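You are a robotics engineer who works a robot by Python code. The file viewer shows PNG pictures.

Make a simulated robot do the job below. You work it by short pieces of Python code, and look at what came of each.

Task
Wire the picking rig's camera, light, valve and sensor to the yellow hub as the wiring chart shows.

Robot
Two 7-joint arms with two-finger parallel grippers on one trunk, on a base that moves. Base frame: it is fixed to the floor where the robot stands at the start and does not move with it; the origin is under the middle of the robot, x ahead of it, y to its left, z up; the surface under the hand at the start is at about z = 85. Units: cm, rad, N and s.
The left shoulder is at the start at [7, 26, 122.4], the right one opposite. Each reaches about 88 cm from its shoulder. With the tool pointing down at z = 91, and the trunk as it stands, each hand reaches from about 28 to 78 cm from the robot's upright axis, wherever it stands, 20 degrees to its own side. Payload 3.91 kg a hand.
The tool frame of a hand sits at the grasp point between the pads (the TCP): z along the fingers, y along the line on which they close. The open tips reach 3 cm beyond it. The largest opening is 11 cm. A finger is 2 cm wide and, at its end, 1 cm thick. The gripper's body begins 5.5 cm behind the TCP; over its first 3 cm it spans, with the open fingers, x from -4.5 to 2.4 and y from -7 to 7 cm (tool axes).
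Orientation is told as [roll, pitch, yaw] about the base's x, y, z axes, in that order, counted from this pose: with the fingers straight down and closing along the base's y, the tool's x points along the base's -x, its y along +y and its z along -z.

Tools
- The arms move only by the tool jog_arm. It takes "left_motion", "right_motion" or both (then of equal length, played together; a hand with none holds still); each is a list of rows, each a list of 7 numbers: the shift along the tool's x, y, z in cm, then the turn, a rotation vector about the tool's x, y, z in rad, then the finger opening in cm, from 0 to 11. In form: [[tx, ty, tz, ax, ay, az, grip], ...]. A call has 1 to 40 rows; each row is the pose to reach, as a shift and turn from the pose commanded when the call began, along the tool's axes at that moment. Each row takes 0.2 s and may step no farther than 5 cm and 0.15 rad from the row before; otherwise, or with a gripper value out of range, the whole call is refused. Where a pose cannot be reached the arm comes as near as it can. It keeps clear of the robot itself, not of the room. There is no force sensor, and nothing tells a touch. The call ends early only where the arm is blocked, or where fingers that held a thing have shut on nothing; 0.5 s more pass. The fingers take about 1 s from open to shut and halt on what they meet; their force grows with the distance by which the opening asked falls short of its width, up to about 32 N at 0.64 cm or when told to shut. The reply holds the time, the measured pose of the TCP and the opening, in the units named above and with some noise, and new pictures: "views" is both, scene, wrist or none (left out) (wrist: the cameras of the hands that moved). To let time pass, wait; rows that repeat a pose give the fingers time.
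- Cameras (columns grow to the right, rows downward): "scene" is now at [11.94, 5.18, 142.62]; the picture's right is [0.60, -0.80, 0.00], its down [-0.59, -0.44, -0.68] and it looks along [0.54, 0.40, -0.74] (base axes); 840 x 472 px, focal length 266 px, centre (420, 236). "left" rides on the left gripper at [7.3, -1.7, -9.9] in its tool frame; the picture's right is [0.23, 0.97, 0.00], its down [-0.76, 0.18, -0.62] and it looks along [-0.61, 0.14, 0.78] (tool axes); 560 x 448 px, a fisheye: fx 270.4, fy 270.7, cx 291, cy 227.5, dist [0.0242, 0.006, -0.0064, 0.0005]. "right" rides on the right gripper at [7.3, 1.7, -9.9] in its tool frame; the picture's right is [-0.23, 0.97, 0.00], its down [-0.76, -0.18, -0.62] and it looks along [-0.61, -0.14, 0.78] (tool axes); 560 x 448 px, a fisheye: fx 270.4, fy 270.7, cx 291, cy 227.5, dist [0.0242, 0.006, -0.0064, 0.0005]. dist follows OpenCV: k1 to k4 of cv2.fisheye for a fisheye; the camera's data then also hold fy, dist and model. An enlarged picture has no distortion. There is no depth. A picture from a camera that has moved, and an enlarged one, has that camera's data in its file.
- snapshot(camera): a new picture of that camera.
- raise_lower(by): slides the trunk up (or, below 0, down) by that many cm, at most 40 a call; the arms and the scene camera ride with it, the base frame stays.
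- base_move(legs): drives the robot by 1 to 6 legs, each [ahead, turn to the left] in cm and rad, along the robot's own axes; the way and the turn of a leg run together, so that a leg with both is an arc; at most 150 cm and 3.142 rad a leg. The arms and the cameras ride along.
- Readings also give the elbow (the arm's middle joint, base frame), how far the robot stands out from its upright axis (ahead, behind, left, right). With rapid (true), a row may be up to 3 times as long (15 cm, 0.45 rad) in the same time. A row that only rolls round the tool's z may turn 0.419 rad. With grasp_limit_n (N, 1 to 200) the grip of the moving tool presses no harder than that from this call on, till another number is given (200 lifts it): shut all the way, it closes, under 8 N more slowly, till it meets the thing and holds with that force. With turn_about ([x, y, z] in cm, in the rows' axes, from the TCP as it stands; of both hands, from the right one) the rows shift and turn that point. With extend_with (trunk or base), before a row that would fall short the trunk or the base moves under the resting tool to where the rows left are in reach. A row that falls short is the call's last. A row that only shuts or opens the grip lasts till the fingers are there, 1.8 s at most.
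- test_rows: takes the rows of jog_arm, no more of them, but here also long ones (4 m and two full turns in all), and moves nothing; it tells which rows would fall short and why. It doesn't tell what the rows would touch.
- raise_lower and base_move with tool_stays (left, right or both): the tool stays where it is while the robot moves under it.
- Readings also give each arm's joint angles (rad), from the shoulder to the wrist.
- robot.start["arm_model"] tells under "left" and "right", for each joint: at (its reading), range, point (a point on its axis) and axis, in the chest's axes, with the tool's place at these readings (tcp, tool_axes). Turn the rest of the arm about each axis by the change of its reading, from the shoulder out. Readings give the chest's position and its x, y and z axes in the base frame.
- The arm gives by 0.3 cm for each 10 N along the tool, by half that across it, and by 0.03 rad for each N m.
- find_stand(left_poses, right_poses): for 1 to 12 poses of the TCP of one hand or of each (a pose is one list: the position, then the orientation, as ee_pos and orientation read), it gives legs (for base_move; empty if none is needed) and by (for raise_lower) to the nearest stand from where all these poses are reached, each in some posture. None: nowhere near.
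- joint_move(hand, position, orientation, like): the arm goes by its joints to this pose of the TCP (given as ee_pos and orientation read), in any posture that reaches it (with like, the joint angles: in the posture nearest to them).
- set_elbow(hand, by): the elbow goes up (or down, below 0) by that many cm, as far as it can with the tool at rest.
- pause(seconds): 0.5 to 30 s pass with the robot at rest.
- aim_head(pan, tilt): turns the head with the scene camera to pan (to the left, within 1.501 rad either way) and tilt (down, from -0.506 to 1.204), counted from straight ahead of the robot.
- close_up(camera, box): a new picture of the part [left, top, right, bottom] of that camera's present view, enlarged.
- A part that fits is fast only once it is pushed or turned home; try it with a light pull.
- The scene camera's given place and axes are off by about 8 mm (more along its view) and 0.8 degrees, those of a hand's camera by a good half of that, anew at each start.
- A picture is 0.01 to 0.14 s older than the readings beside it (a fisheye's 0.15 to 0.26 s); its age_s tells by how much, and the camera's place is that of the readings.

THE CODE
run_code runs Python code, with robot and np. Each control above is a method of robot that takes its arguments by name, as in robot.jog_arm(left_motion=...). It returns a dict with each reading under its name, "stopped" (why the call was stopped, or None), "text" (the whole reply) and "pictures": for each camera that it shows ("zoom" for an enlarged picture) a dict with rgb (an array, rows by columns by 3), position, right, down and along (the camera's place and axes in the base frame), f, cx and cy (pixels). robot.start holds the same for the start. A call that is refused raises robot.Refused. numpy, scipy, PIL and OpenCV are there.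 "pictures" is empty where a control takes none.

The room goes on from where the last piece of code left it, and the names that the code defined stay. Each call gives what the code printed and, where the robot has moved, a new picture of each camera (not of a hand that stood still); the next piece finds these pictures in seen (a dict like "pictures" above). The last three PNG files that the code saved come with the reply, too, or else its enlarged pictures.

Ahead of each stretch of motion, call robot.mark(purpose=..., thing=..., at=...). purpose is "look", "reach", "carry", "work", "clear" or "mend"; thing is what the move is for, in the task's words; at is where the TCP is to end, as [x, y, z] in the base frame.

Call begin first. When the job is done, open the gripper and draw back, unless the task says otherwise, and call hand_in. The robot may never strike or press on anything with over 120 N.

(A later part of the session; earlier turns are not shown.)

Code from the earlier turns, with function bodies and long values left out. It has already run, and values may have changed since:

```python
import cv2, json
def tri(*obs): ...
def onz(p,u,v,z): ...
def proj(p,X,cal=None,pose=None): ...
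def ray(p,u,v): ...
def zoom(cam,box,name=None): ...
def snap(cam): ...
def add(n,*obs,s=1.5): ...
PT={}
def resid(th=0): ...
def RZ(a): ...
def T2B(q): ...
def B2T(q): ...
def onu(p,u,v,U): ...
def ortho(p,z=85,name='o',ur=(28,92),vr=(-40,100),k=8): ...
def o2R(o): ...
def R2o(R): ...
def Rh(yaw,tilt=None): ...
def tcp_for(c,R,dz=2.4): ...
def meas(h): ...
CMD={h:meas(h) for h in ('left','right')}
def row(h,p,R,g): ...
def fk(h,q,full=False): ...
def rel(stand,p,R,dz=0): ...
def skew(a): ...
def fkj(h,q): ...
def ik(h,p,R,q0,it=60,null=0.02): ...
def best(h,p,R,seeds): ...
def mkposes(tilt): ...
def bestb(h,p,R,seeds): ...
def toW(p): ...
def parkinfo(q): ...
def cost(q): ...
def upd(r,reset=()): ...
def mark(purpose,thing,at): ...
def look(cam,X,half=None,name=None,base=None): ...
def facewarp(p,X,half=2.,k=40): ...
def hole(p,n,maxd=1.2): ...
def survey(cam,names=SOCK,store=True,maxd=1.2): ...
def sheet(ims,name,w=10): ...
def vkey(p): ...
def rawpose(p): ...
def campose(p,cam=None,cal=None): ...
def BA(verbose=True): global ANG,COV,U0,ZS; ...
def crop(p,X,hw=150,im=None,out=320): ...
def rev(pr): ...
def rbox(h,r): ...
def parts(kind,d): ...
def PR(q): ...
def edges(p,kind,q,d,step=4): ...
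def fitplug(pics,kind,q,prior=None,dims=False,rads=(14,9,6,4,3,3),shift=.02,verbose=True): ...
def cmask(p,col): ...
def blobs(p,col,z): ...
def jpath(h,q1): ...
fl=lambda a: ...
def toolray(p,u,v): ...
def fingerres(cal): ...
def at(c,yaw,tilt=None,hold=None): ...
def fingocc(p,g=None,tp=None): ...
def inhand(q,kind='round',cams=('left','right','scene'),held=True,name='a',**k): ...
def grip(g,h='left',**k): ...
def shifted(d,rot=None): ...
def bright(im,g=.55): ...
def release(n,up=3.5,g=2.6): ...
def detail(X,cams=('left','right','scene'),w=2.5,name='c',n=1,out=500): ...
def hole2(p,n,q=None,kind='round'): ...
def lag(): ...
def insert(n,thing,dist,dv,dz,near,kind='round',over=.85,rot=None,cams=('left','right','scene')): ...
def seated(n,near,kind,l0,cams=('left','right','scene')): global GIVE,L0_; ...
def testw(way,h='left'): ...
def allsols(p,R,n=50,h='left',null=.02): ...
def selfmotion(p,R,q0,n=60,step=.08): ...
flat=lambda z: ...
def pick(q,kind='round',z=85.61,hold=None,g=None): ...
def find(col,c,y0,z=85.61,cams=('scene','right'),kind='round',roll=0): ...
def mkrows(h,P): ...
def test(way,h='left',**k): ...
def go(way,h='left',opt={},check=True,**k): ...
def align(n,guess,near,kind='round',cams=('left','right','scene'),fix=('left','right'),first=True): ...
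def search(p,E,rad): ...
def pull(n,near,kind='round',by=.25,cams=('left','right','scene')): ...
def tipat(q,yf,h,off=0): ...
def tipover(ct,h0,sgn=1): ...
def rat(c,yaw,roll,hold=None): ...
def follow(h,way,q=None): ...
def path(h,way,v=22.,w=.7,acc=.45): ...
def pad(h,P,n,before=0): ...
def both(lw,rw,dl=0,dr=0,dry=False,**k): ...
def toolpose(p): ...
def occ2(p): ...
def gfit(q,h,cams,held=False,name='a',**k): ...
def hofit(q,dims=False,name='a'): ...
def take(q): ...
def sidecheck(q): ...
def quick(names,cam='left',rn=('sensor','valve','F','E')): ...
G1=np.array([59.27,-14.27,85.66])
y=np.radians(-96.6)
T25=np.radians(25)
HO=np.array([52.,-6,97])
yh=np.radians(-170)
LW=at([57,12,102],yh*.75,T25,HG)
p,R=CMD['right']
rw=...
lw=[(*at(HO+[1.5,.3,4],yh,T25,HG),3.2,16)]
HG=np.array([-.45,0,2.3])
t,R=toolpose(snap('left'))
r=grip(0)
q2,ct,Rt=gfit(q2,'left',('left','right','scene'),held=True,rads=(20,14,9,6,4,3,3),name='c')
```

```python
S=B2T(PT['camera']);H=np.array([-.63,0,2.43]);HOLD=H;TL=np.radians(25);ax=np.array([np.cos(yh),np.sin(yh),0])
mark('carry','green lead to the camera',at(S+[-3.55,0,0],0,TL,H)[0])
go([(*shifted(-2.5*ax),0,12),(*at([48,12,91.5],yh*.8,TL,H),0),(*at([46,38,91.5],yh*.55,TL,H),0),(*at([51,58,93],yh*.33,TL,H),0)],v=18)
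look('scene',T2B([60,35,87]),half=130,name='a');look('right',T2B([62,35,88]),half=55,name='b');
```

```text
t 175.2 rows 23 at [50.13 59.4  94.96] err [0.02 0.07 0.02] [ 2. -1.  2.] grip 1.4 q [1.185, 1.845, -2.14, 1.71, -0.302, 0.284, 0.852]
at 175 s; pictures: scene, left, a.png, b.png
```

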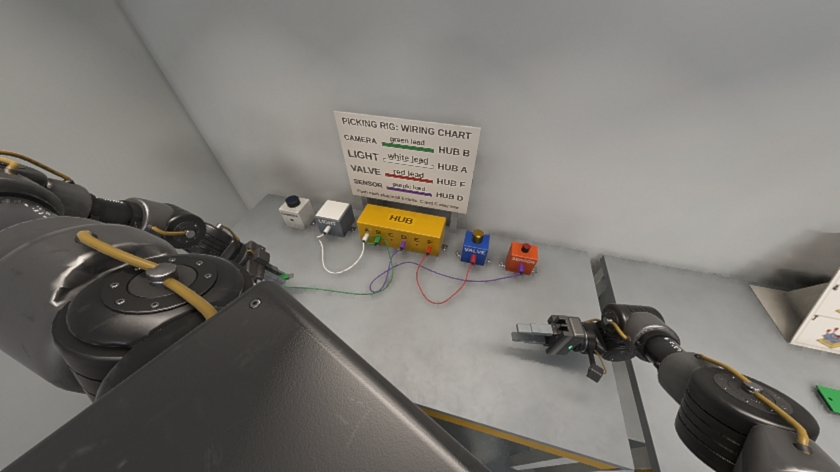

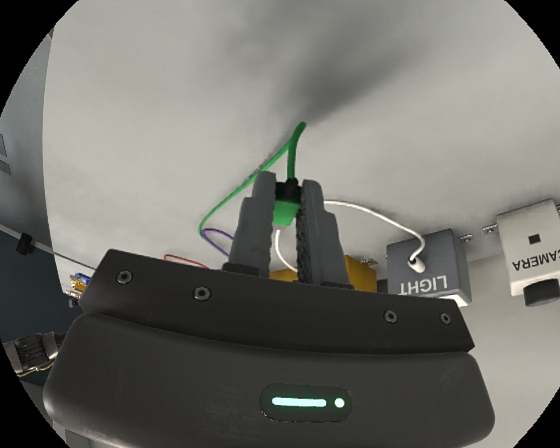

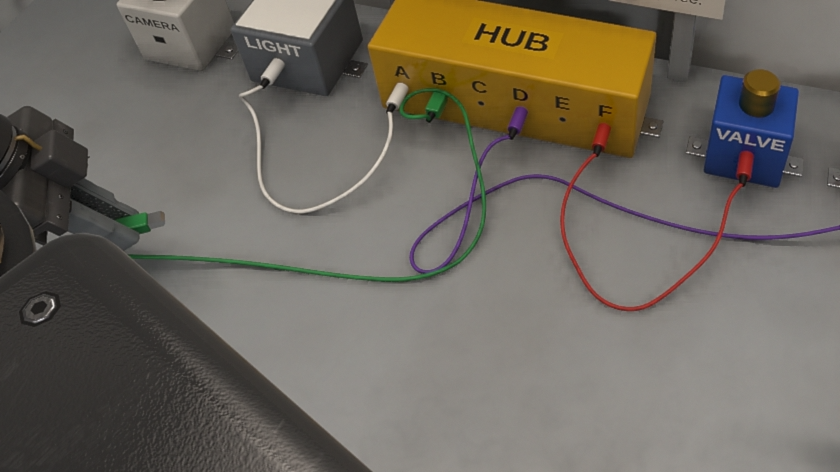

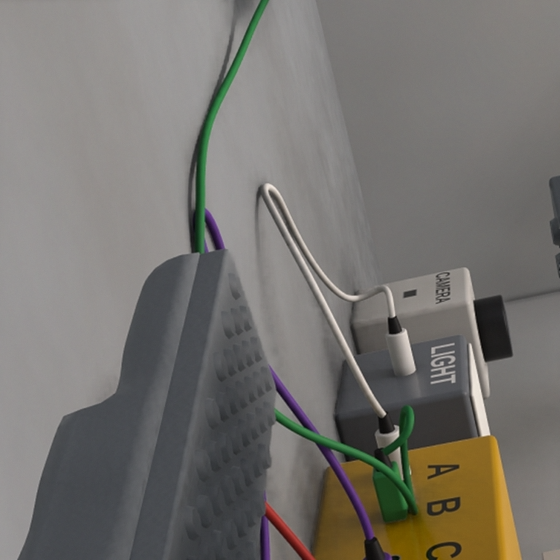

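```python
go([(*at([59,71,92],-.35,TL,H),0),(*at(S+[-7,-.1,.4],0,TL,H),0,14),(*at(S+[-3.55,-.12,.12],0,TL,H),0,7)],v=18)
q_,ct,a=align('camera',[-3.6,0,0],['C','E'],'rect',cams=('left','right'))
detail(T2B(S+[-2.5,0,0]),w=4.5,out=560)
```

```text
t 178.3 rows 13 at [70.73 72.7  91.51] err [0.01 0.04 0.04] [-5.  4. -2.] grip 1.4 q [1.018, 1.356, -2.114, 0.833, -0.101, 0.405, 1.984]
rms 0.52 max 3.2 ang 10.9 U0 75.866 ZS 89.459 [-9.323  5.701 20.46  24.962 29.467 33.971 38.477 42.98  57.746 72.777]
left hole offset [ 0.   -0.15 -0.03] score 3.0
right hole offset [ 0.    -0.295 -0.17 ] score 4.9
rms 0.54 max 3.9 ang 10.91 U0 75.863 ZS 89.486 [-9.318  5.704 20.458 24.958 29.461 33.964 38.468 42.969 57.726 72.737]
plug [72.347 72.639 89.532] [-0.6 -0.4  0.1] sd [0.061 0.012 0.036] [0.3 0.3 0.5] shift cm [[-0.0, 0.0], [-0.04, 0.06]] 
in tool [-0.644 -0.004  2.412] tilt 24.43 yaw -0.5 tool by cam - cmd [ 0.023 -0.011 -0.023] [-1.   2.6 -1.2]
to socket: centre [ 3.516  0.098 -0.048] tip [ 0.717  0.126 -0.068]
at 178 s; pictures: scene, left, a.png, b.png, c.png
```

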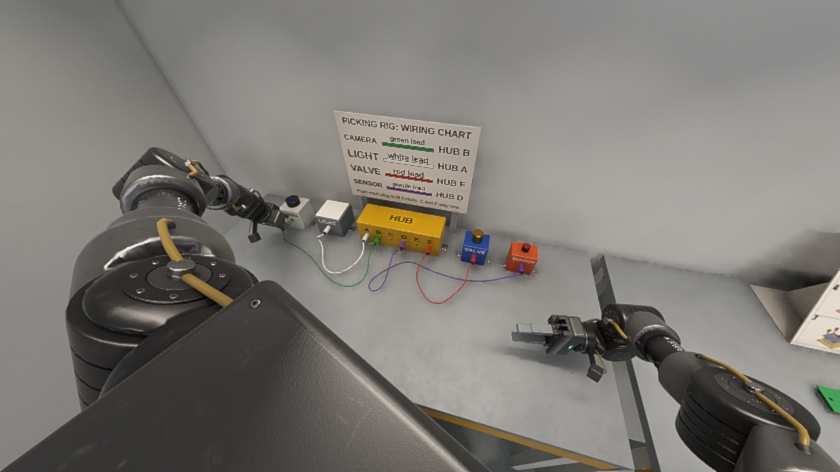

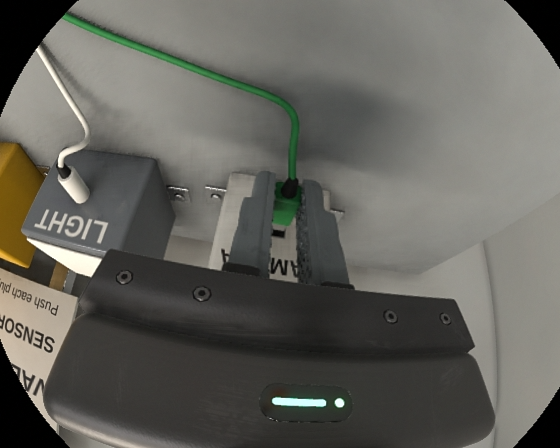

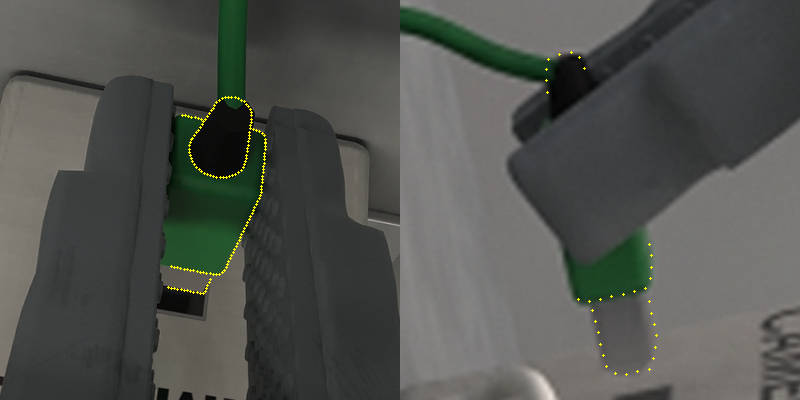

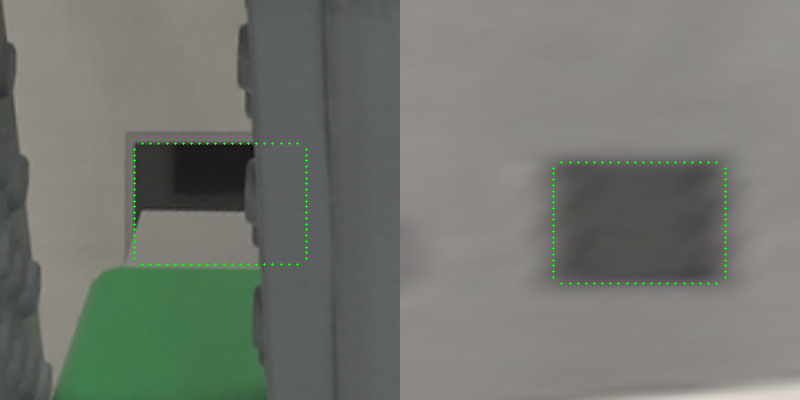

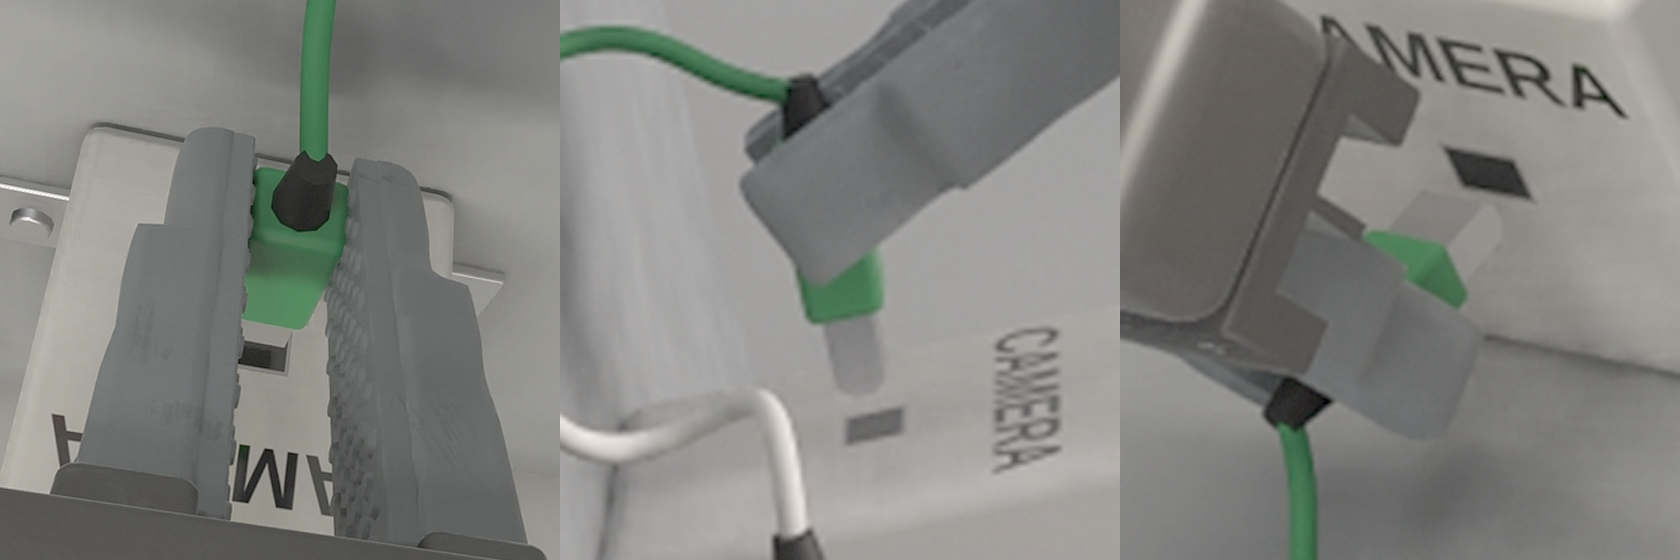

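```python
survey('scene',['camera','C','E']);BA(False)
S=B2T(PT['camera'])
for cam in('left','right','scene'):
    p=look(cam,PT['camera'],half=50 if cam=='left' else 25);print(cam,hole2(p,'camera',q_,'rect')[:2])
q_,ct,a,pics=inhand(q_,'rect');c,Rp=PR(q_);print(S-q_[:3],S-B2T(c+Rp[:,0]*2.75))
ims=[]
for cam in('left','right','scene'):
    p=look(cam,PT['camera'],half=40 if cam=='left' else 20);hw=p['f']*2/((PT['camera']-p['position'])@p['along']);X=T2B(S+[-1,0,0]);u0=proj(p,X);im=bright(crop(p,X,hw,out=560),.7).copy()
    N=np.array([[x,a_*.6,b*.4] for x in(1.39,2.52) for a_ in(-1,1) for b in(-1,1)])@Rp.T+c;K=T2B([S+[0,a_*.645,b*.455] for a_ in(-1,1) for b in(-1,1)])
    for W,col in((N,(255,255,0)),(K,(255,0,0))):
        for u in (proj(p,W)-.5-u0+hw)*280/hw: cv2.circle(im,(int(u[0]),int(u[1])),2,col,-1)
    ims.append(im)
sheet(ims,'b')
```

```text
scene camera [ 0.006 -0.03 ] 1.18
scene C [-0.014 -0.021] 0.32
scene E [-0.015 -0.016] 0.32
rms 0.54 max 3.9 ang 10.91 U0 75.863 ZS 89.486 [-9.318  5.705 20.458 24.958 29.461 33.964 38.468 42.969 57.726 72.738]
left (array([ 0.   , -0.005, -0.   ]), np.float64(2.6992398500442505))
right (array([ 0.  , -0.09, -0.03]), np.float64(4.7859029293060305))
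scene (array([ 0.   , -0.   ,  0.015]), np.float64(8.349433690309525))
plug [72.355 72.635 89.522] [-0.6 -0.4  0.1] sd [0.055 0.011 0.033] [0.3 0.3 0.5] shift cm [[-0.0, 0.0], [-0.03, 0.05], [0.0, -0.01]] 
in tool [-0.647 -0.009  2.425] tilt 24.46 yaw -0.53 tool by cam - cmd [ 0.023 -0.011 -0.023] [-1.   2.6 -1.2]
[ 3.508  0.103 -0.037] [ 0.758  0.132 -0.056]
at 178 s; pictures: a.png, b.png
```

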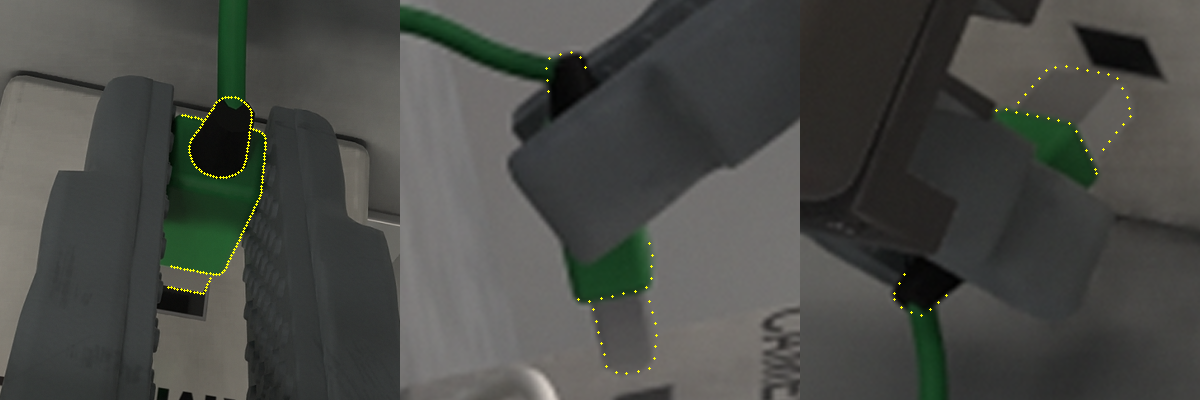

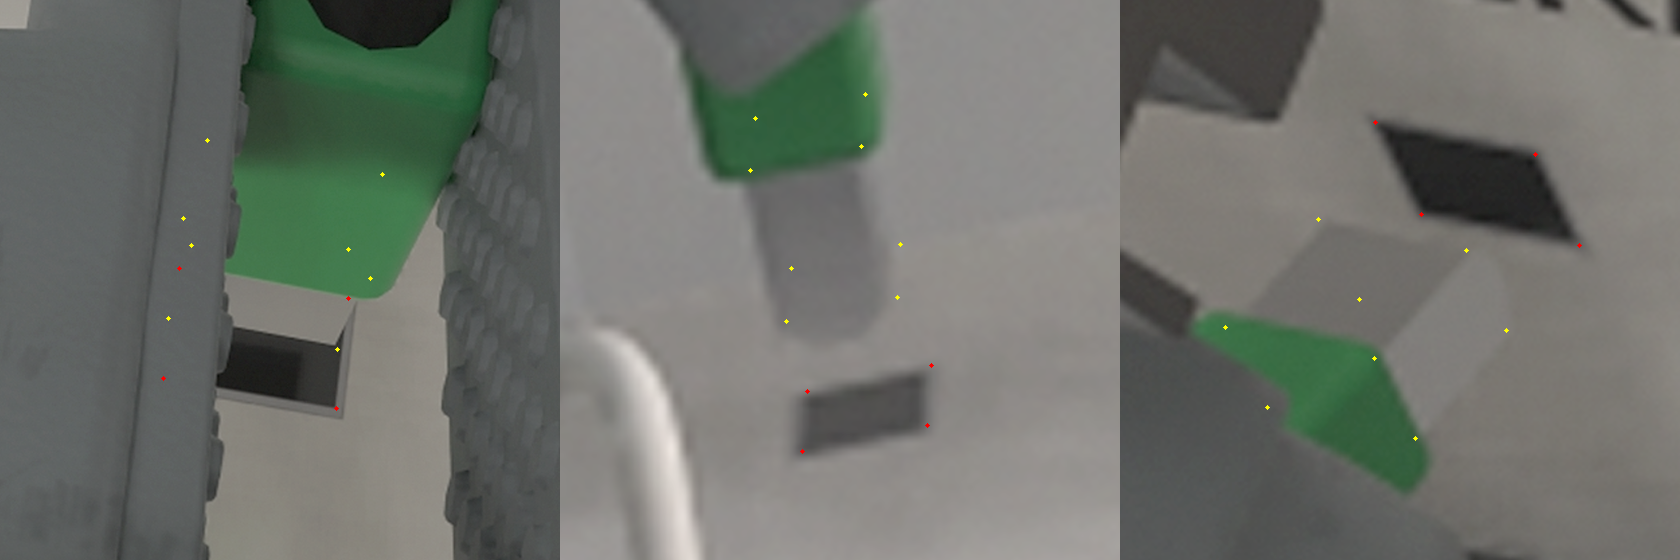

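```python
mark('work','green lead into the camera',shifted([2.1,.125,0])[0])
go([(*shifted([.45,.125,0],[0,-.003,.005]),0,2)],acc=.3)
q_,ct,a=align('camera',[-3.05,0,0],['C','E'],'rect',fix=('left','right','scene'))
```

```text
t 179.1 rows 3 at [71.18 72.74 91.62] err [ 0.01 -0.04  0.15] [-2. -2.  3.] grip 1.4 q [1.009, 1.347, -2.107, 0.813, -0.096, 0.407, 1.995]
rms 0.54 max 3.8 ang 10.9 U0 75.861 ZS 89.514 [-9.315  5.704 20.457 24.957 29.46  33.962 38.466 42.968 57.725 72.737]
left hole offset [ 0.   -0.02 -0.01] score 1.8
right hole offset [ 0.    -0.28  -0.035] score 3.6
scene hole offset [ 0.    -0.015  0.01 ] score 5.8
rms 0.54 max 3.8 ang 10.9 U0 75.861 ZS 89.522 [-9.307  5.712 20.463 24.963 29.466 33.968 38.471 42.973 57.729 72.739]
plug [72.738 72.77  89.564] [-0.  -0.8  0.2] sd [0.055 0.012 0.032] [0.3 0.3 0.5] shift cm [[-0.0, -0.0], [-0.01, 0.05], [-0.03, -0.06]] 
in tool [-0.641 -0.009  2.371] tilt 24.46 yaw -0.48 tool by cam - cmd [-0.014 -0.018 -0.033] [ 0.8 -1.   2.7]
to socket: centre [ 3.123 -0.032 -0.046] tip [ 0.323 -0.03  -0.084]
at 179 s; pictures: scene, left, a.png, b.png
```

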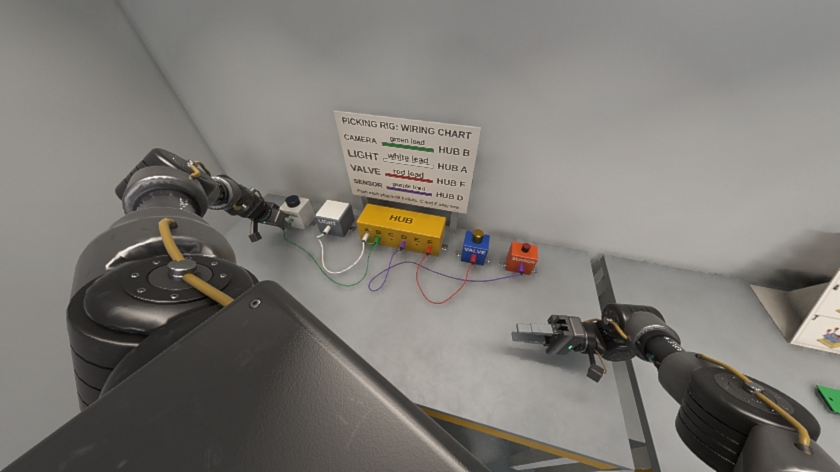

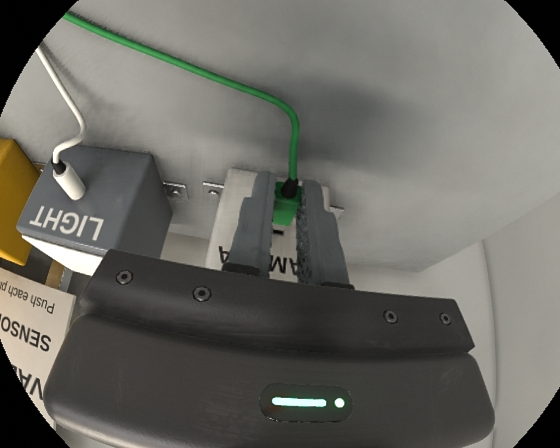

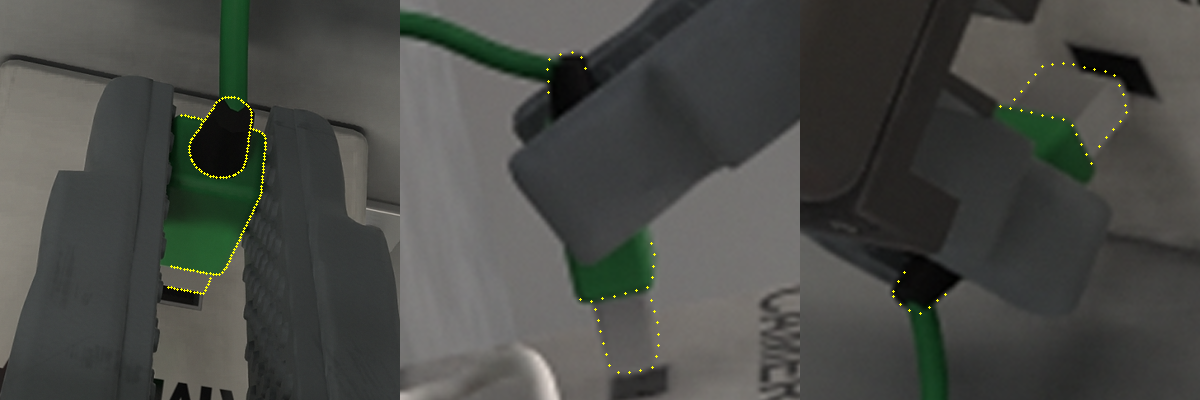

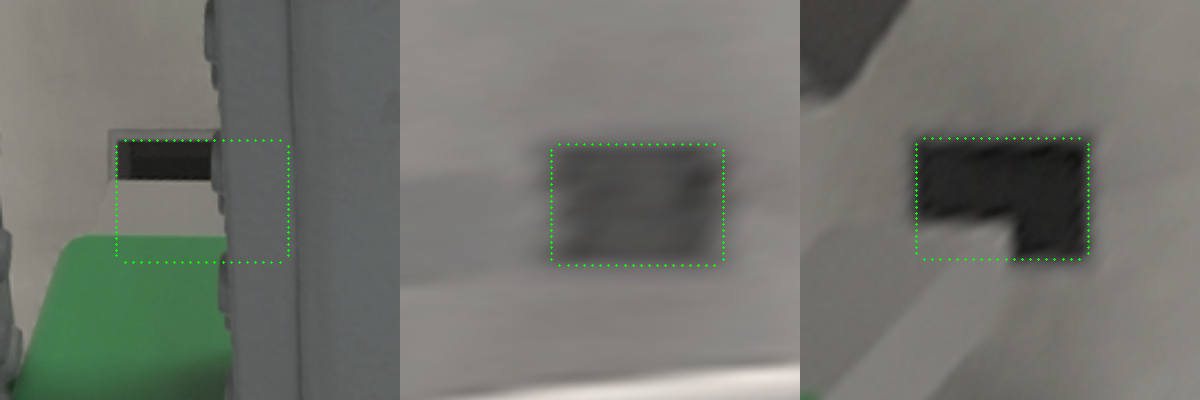

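```python
q_=insert('camera','green lead into the camera',3.1,-.01,-.02,['C','E'],'rect')
```

```text
t 180.2 rows 5 at [72.08 72.79 91.46] err [-0.36  0.02  0.01] [-3.  0.  1.] grip 1.4 q [0.991, 1.306, -2.098, 0.735, -0.099, 0.454, 2.007]
give [-0.27   0.015 -0.091]
t 181.5 rows 5 at [72.88 72.84 91.36] err [-0.83  0.07 -0.09] [-2. 13.  2.] grip 1.4 q [0.981, 1.265, -2.094, 0.658, -0.117, 0.501, 2.016]
give [-0.894  0.072 -0.152]
rms 0.55 max 3.7 ang 10.9 U0 75.855 ZS 89.542 [-9.305  5.712 20.464 24.964 29.466 33.968 38.471 42.972 57.729 72.739]
plug [74.406 72.81  89.405] [ 0.1 -0.2  0. ] sd [0.061 0.013 0.037] [0.3 0.3 0.5] shift cm [[0.0, -0.0], [0.03, 0.09], [0.03, -0.14]] 
in tool [-0.709  0.007  2.456] tilt 24.15 yaw -0.27 tool by cam - cmd [-0.961  0.018 -0.097] [-0.6 15.1  2.3]
to socket [ 1.449 -0.072  0.134] give [-0.894  0.072 -0.152]
at 181 s; pictures: scene, left, a.png, c.png
```

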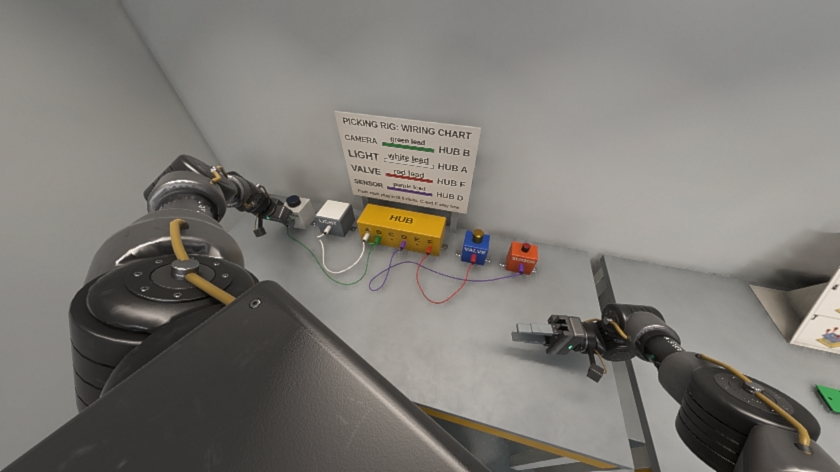

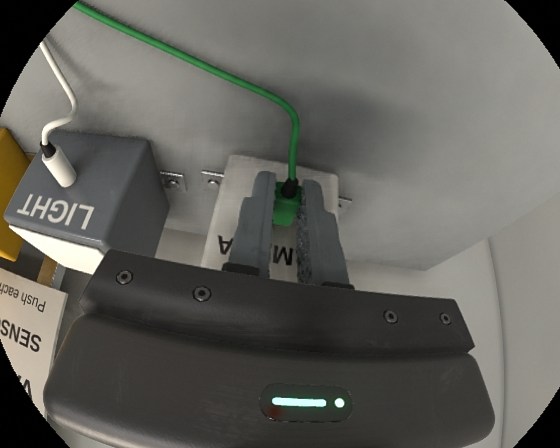

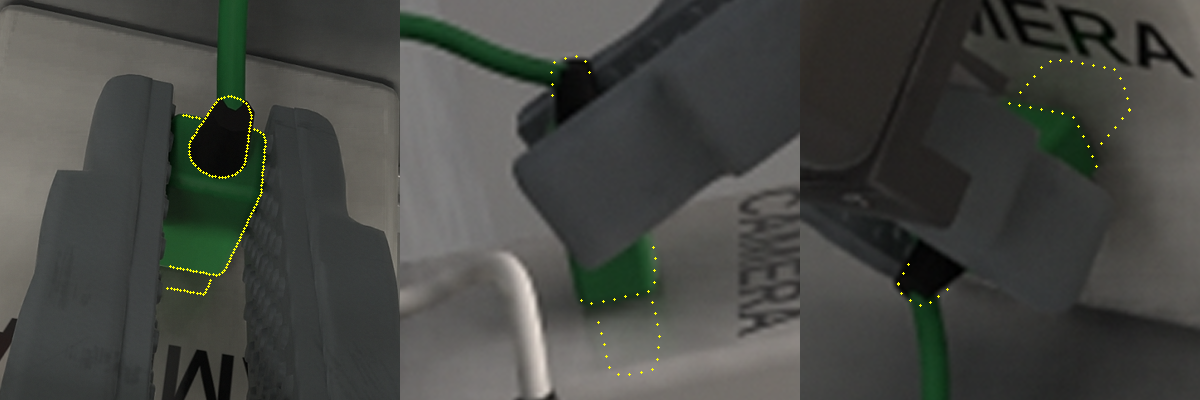

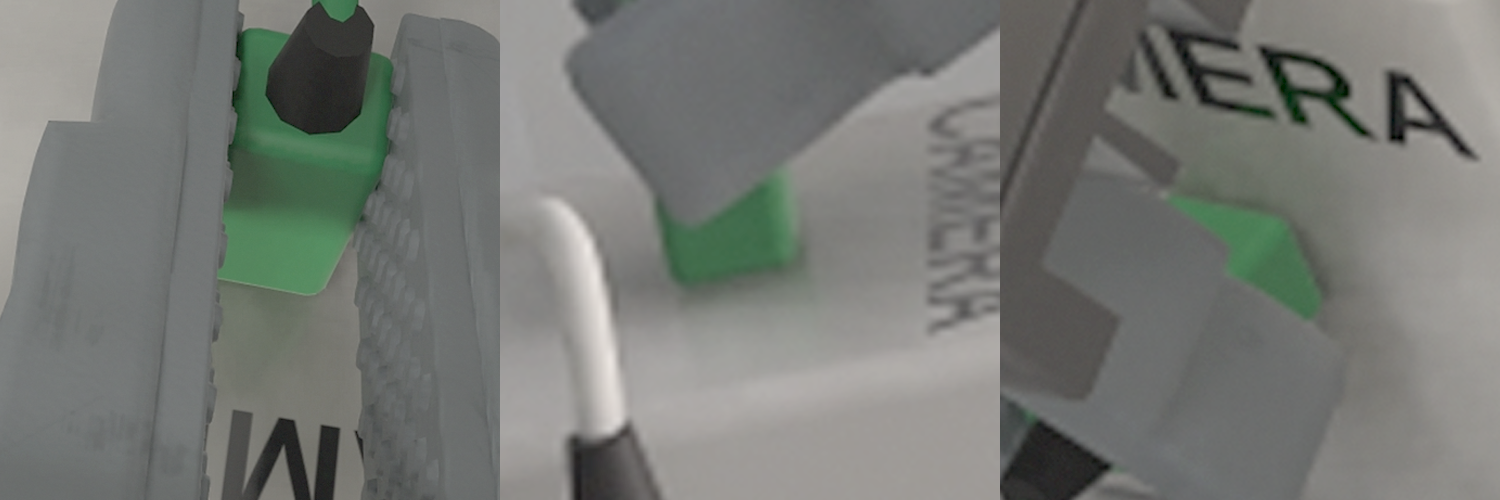

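```python
q_=pull('camera',['C','E'],'rect')
```

```text
t 182.4 rows 4 at [72.86 72.61 91.55] err [ 0.3  -0.2   0.19] [ 0. -9.  2.] grip 1.4 q [0.974, 1.295, -2.079, 0.712, -0.096, 0.457, 2.011]
rms 0.54 max 3.7 ang 10.9 U0 75.855 ZS 89.541 [-9.304  5.713 20.465 24.965 29.467 33.969 38.472 42.973 57.73  72.74 ]
plug [74.364 72.834 89.402] [ 0.2 -1.4  0.1] sd [0.061 0.012 0.035] [0.3 0.3 0.5] shift cm [[0.0, -0.0], [0.07, 0.07], [0.07, -0.14]] 
in tool [-0.709  0.007  2.456] tilt 24.11 yaw -0.24 tool by cam - cmd [ 0.099  0.    -0.047] [ 1.4 -6.7  2. ]
to socket [ 1.492 -0.094  0.137] give [ 0.201 -0.071  0.014]
at 182 s; pictures: scene, a.png, c.png
```

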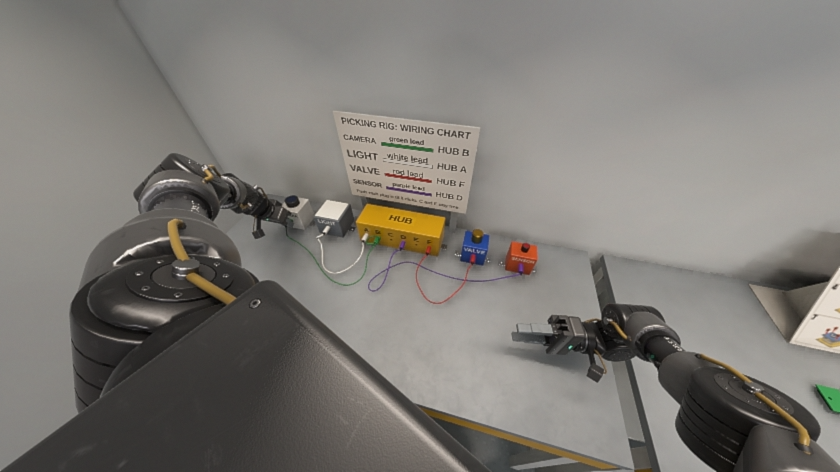

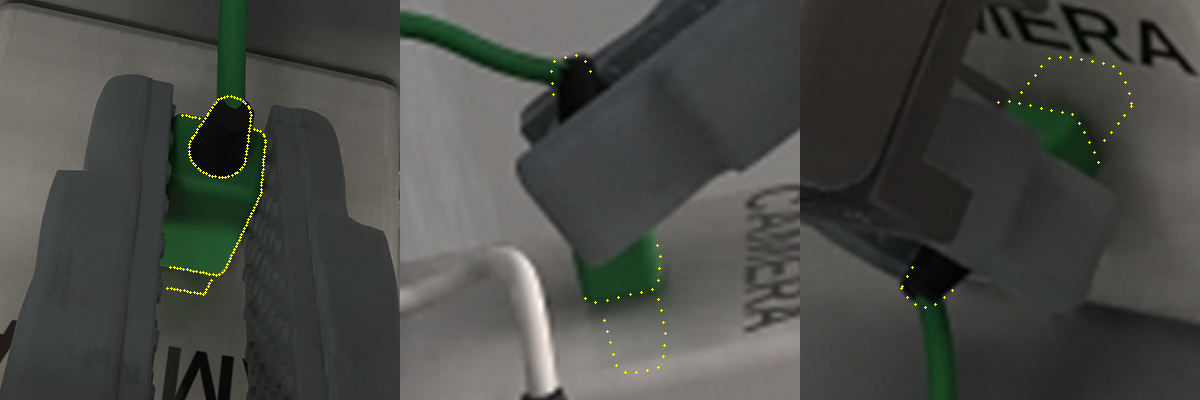

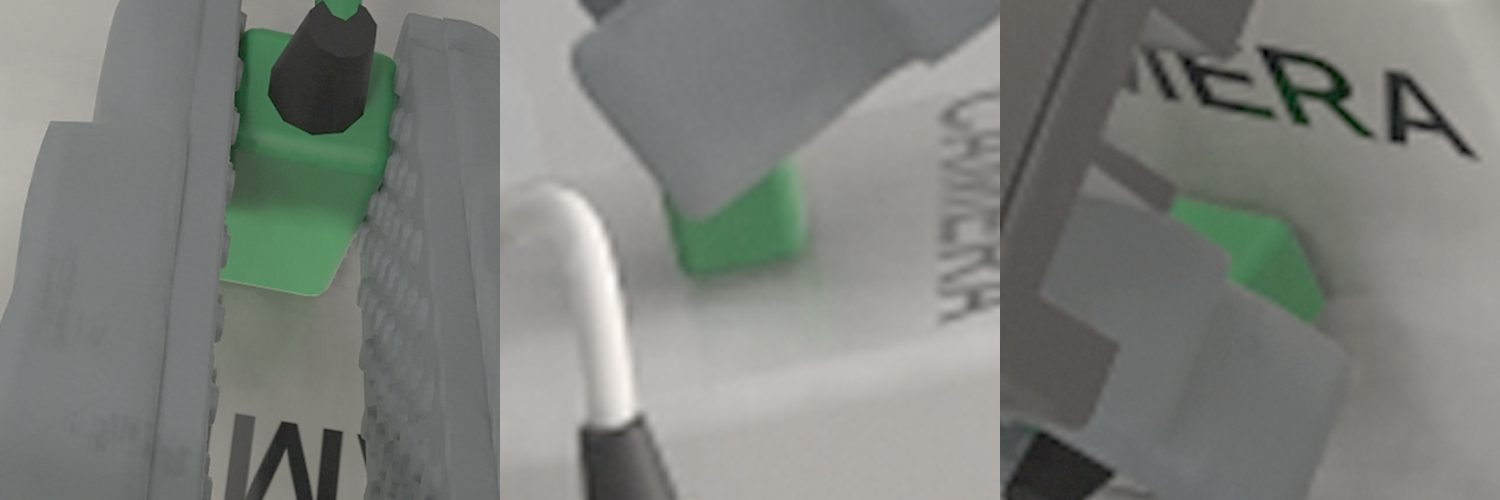

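```python
w=release('green plug in the camera',up=4,g=2.6)
LE=at([60,62,104],0,np.radians(20),H);mark('clear','both hands from the wiring',LE[0])
both([w,(*LE,11)],[(CMD['right'][0]+T2B([-3,-8,10]),CMD['right'][1],11,12)])
ims=[]
for n in ['camera','light','A','B','D','F','valve','sensor']:
    X=PT[n]+T2B([-1,0,0]);p=look('scene',X,half=35);im=bright(crop(p,X,p['f']*3.2/((X-p['position'])@p['along']),out=320),.7).copy();cv2.putText(im,n,(4,310),0,.6,(255,255,255));ims.append(im)
sheet(ims,'a',4)
look('scene',T2B([68,28,88]),half=150,name='b')
detail(PT['camera']+T2B([-1,0,0]),w=3.5)
```

```text
t 184.2 rows 3 at [72.58 72.89 91.36] err [-0.11  0.08  0.  ] [-5.  0.  1.] grip 2.61 q [0.976, 1.293, -2.079, 0.707, -0.103, 0.466, 2.007]
left t 186.3 rows 9 at [ 58.49  61.95 106.31] err [-0.09 -0.05  0.24] [ 4. -1. -1.] grip 10.99 q [1.459, 1.911, -1.73, 1.84, -0.97, -0.14, 1.85]
right t 186.3 rows 9 at [ 47.01 -16.74 107.05] err [0.18 0.07 0.05] [ 0. -1. -1.] grip 10.95 q [1.077, 0.379, -1.356, 1.028, -1.361, 1.173, 1.548]
at 186 s; pictures: scene, right, left, a.png, b.png, c.png
```

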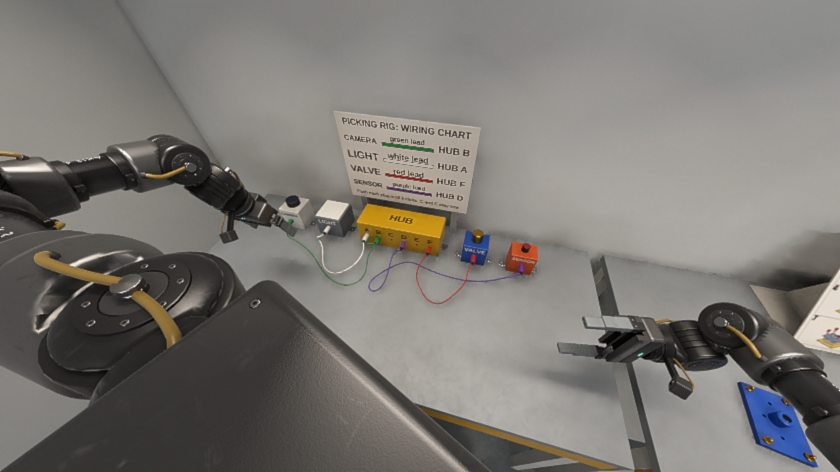

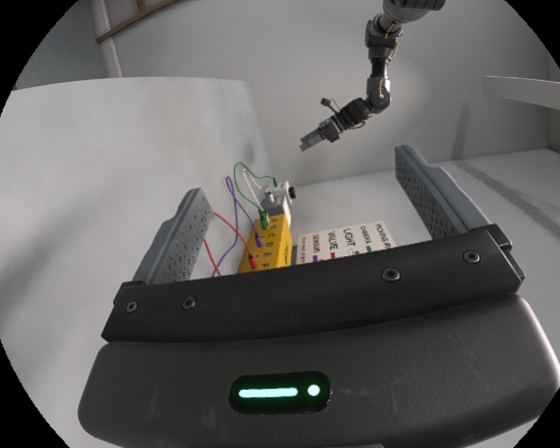

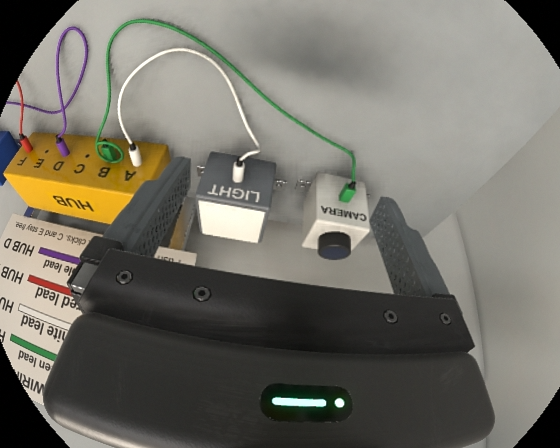

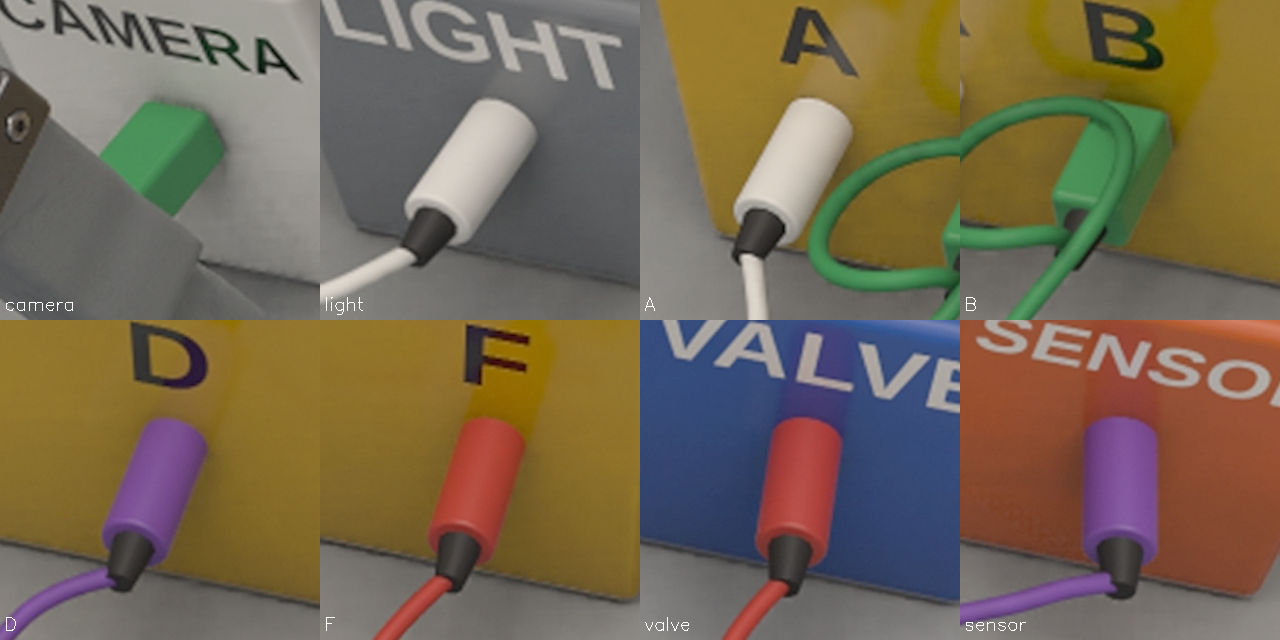

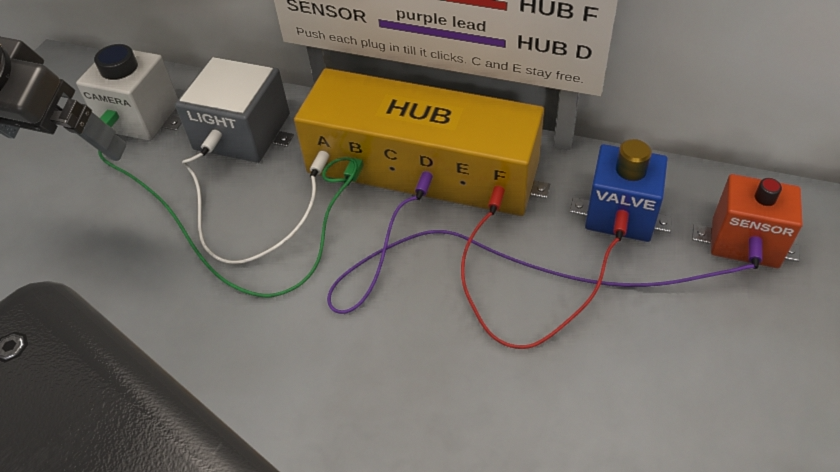

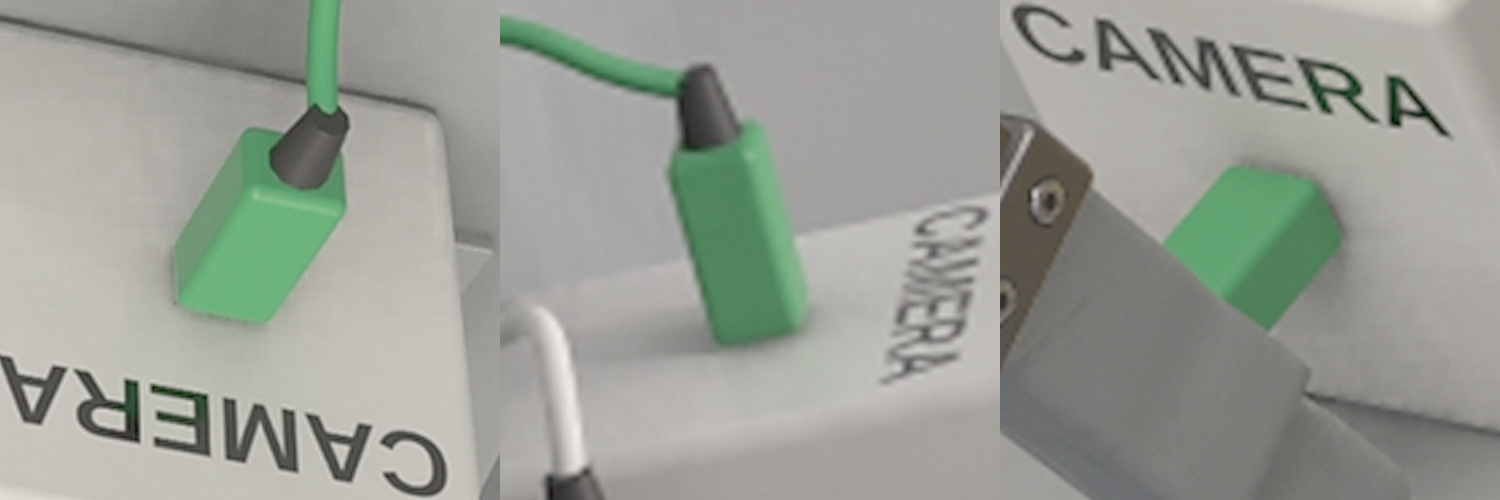

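```python
for cam in('left','right','scene'): survey(cam,['C','E'])
BA(False);ims=[]
for n,COL,cams in [('camera','gr',('left','right')),('B','gr',('left','right','scene')),('light','wh',('left','right','scene')),('A','wh',('left','scene')),('D','pur',('left','right','scene')),('F','red',('left','right','scene')),('valve','red',('scene',)),('sensor','pur',('scene',))]:
    S=B2T(PT[n]);pics=[p for p in(look(c,PT[n]) for c in cams) if p is not None]
    q,d,im=fitplug(pics,'rect' if COL=='gr' else 'round',np.r_[S+[-1.5,0,0],0,0,0],prior=lambda x:np.r_[(x[1:3]-S[1:])/.03,x[3:]/.02],shift=.05,verbose=False,rads=(8,6,4,3,3))
    print(n,'gap %.2f'%(S[0]-q[0]-1.4));ims.append(im[0])
sheet(ims,'a',4)
```

```text
left C [-0.337 -0.232] 0.35
left E [-0.465 -0.255] 0.35
right C [-0.189  0.023] 0.32
right E [-0.152  0.043] 0.33
scene C [-0.014 -0.005] 0.32
scene E [-0.015  0.004] 0.32
rms 0.55 max 3.7 ang 10.9 U0 75.860 ZS 89.536 [-9.311  5.707 20.459 24.957 29.461 33.964 38.467 42.968 57.724 72.735]
camera gap -0.03
B gap -0.05
light gap -0.03
A gap -0.02
D gap -0.03
F gap -0.02
valve gap -0.04
sensor gap -0.04
at 186 s; pictures: a.png
```

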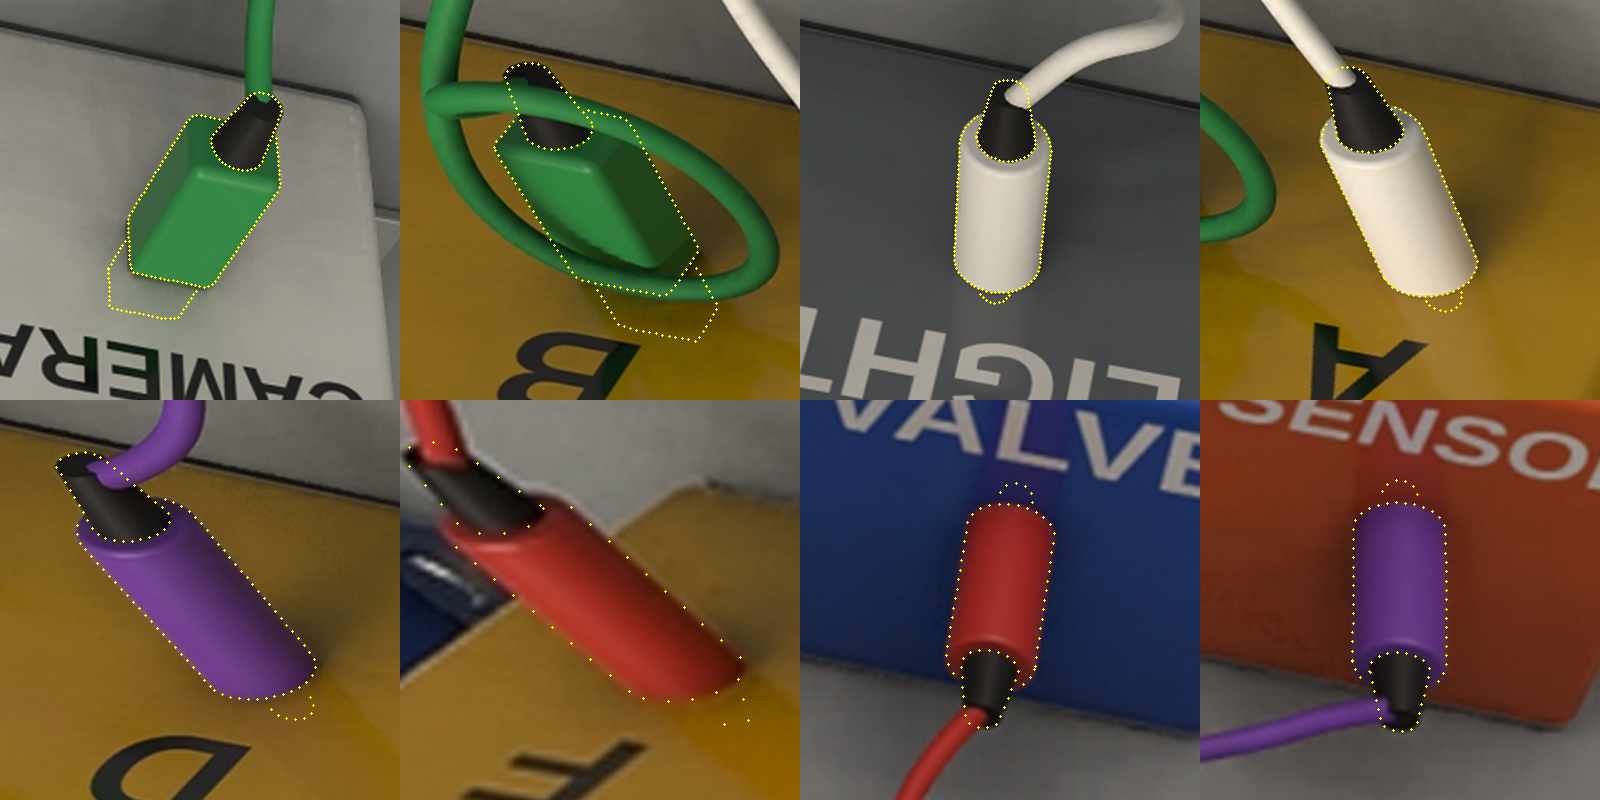

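Request:
hand_in()

```text
Handed in.
```

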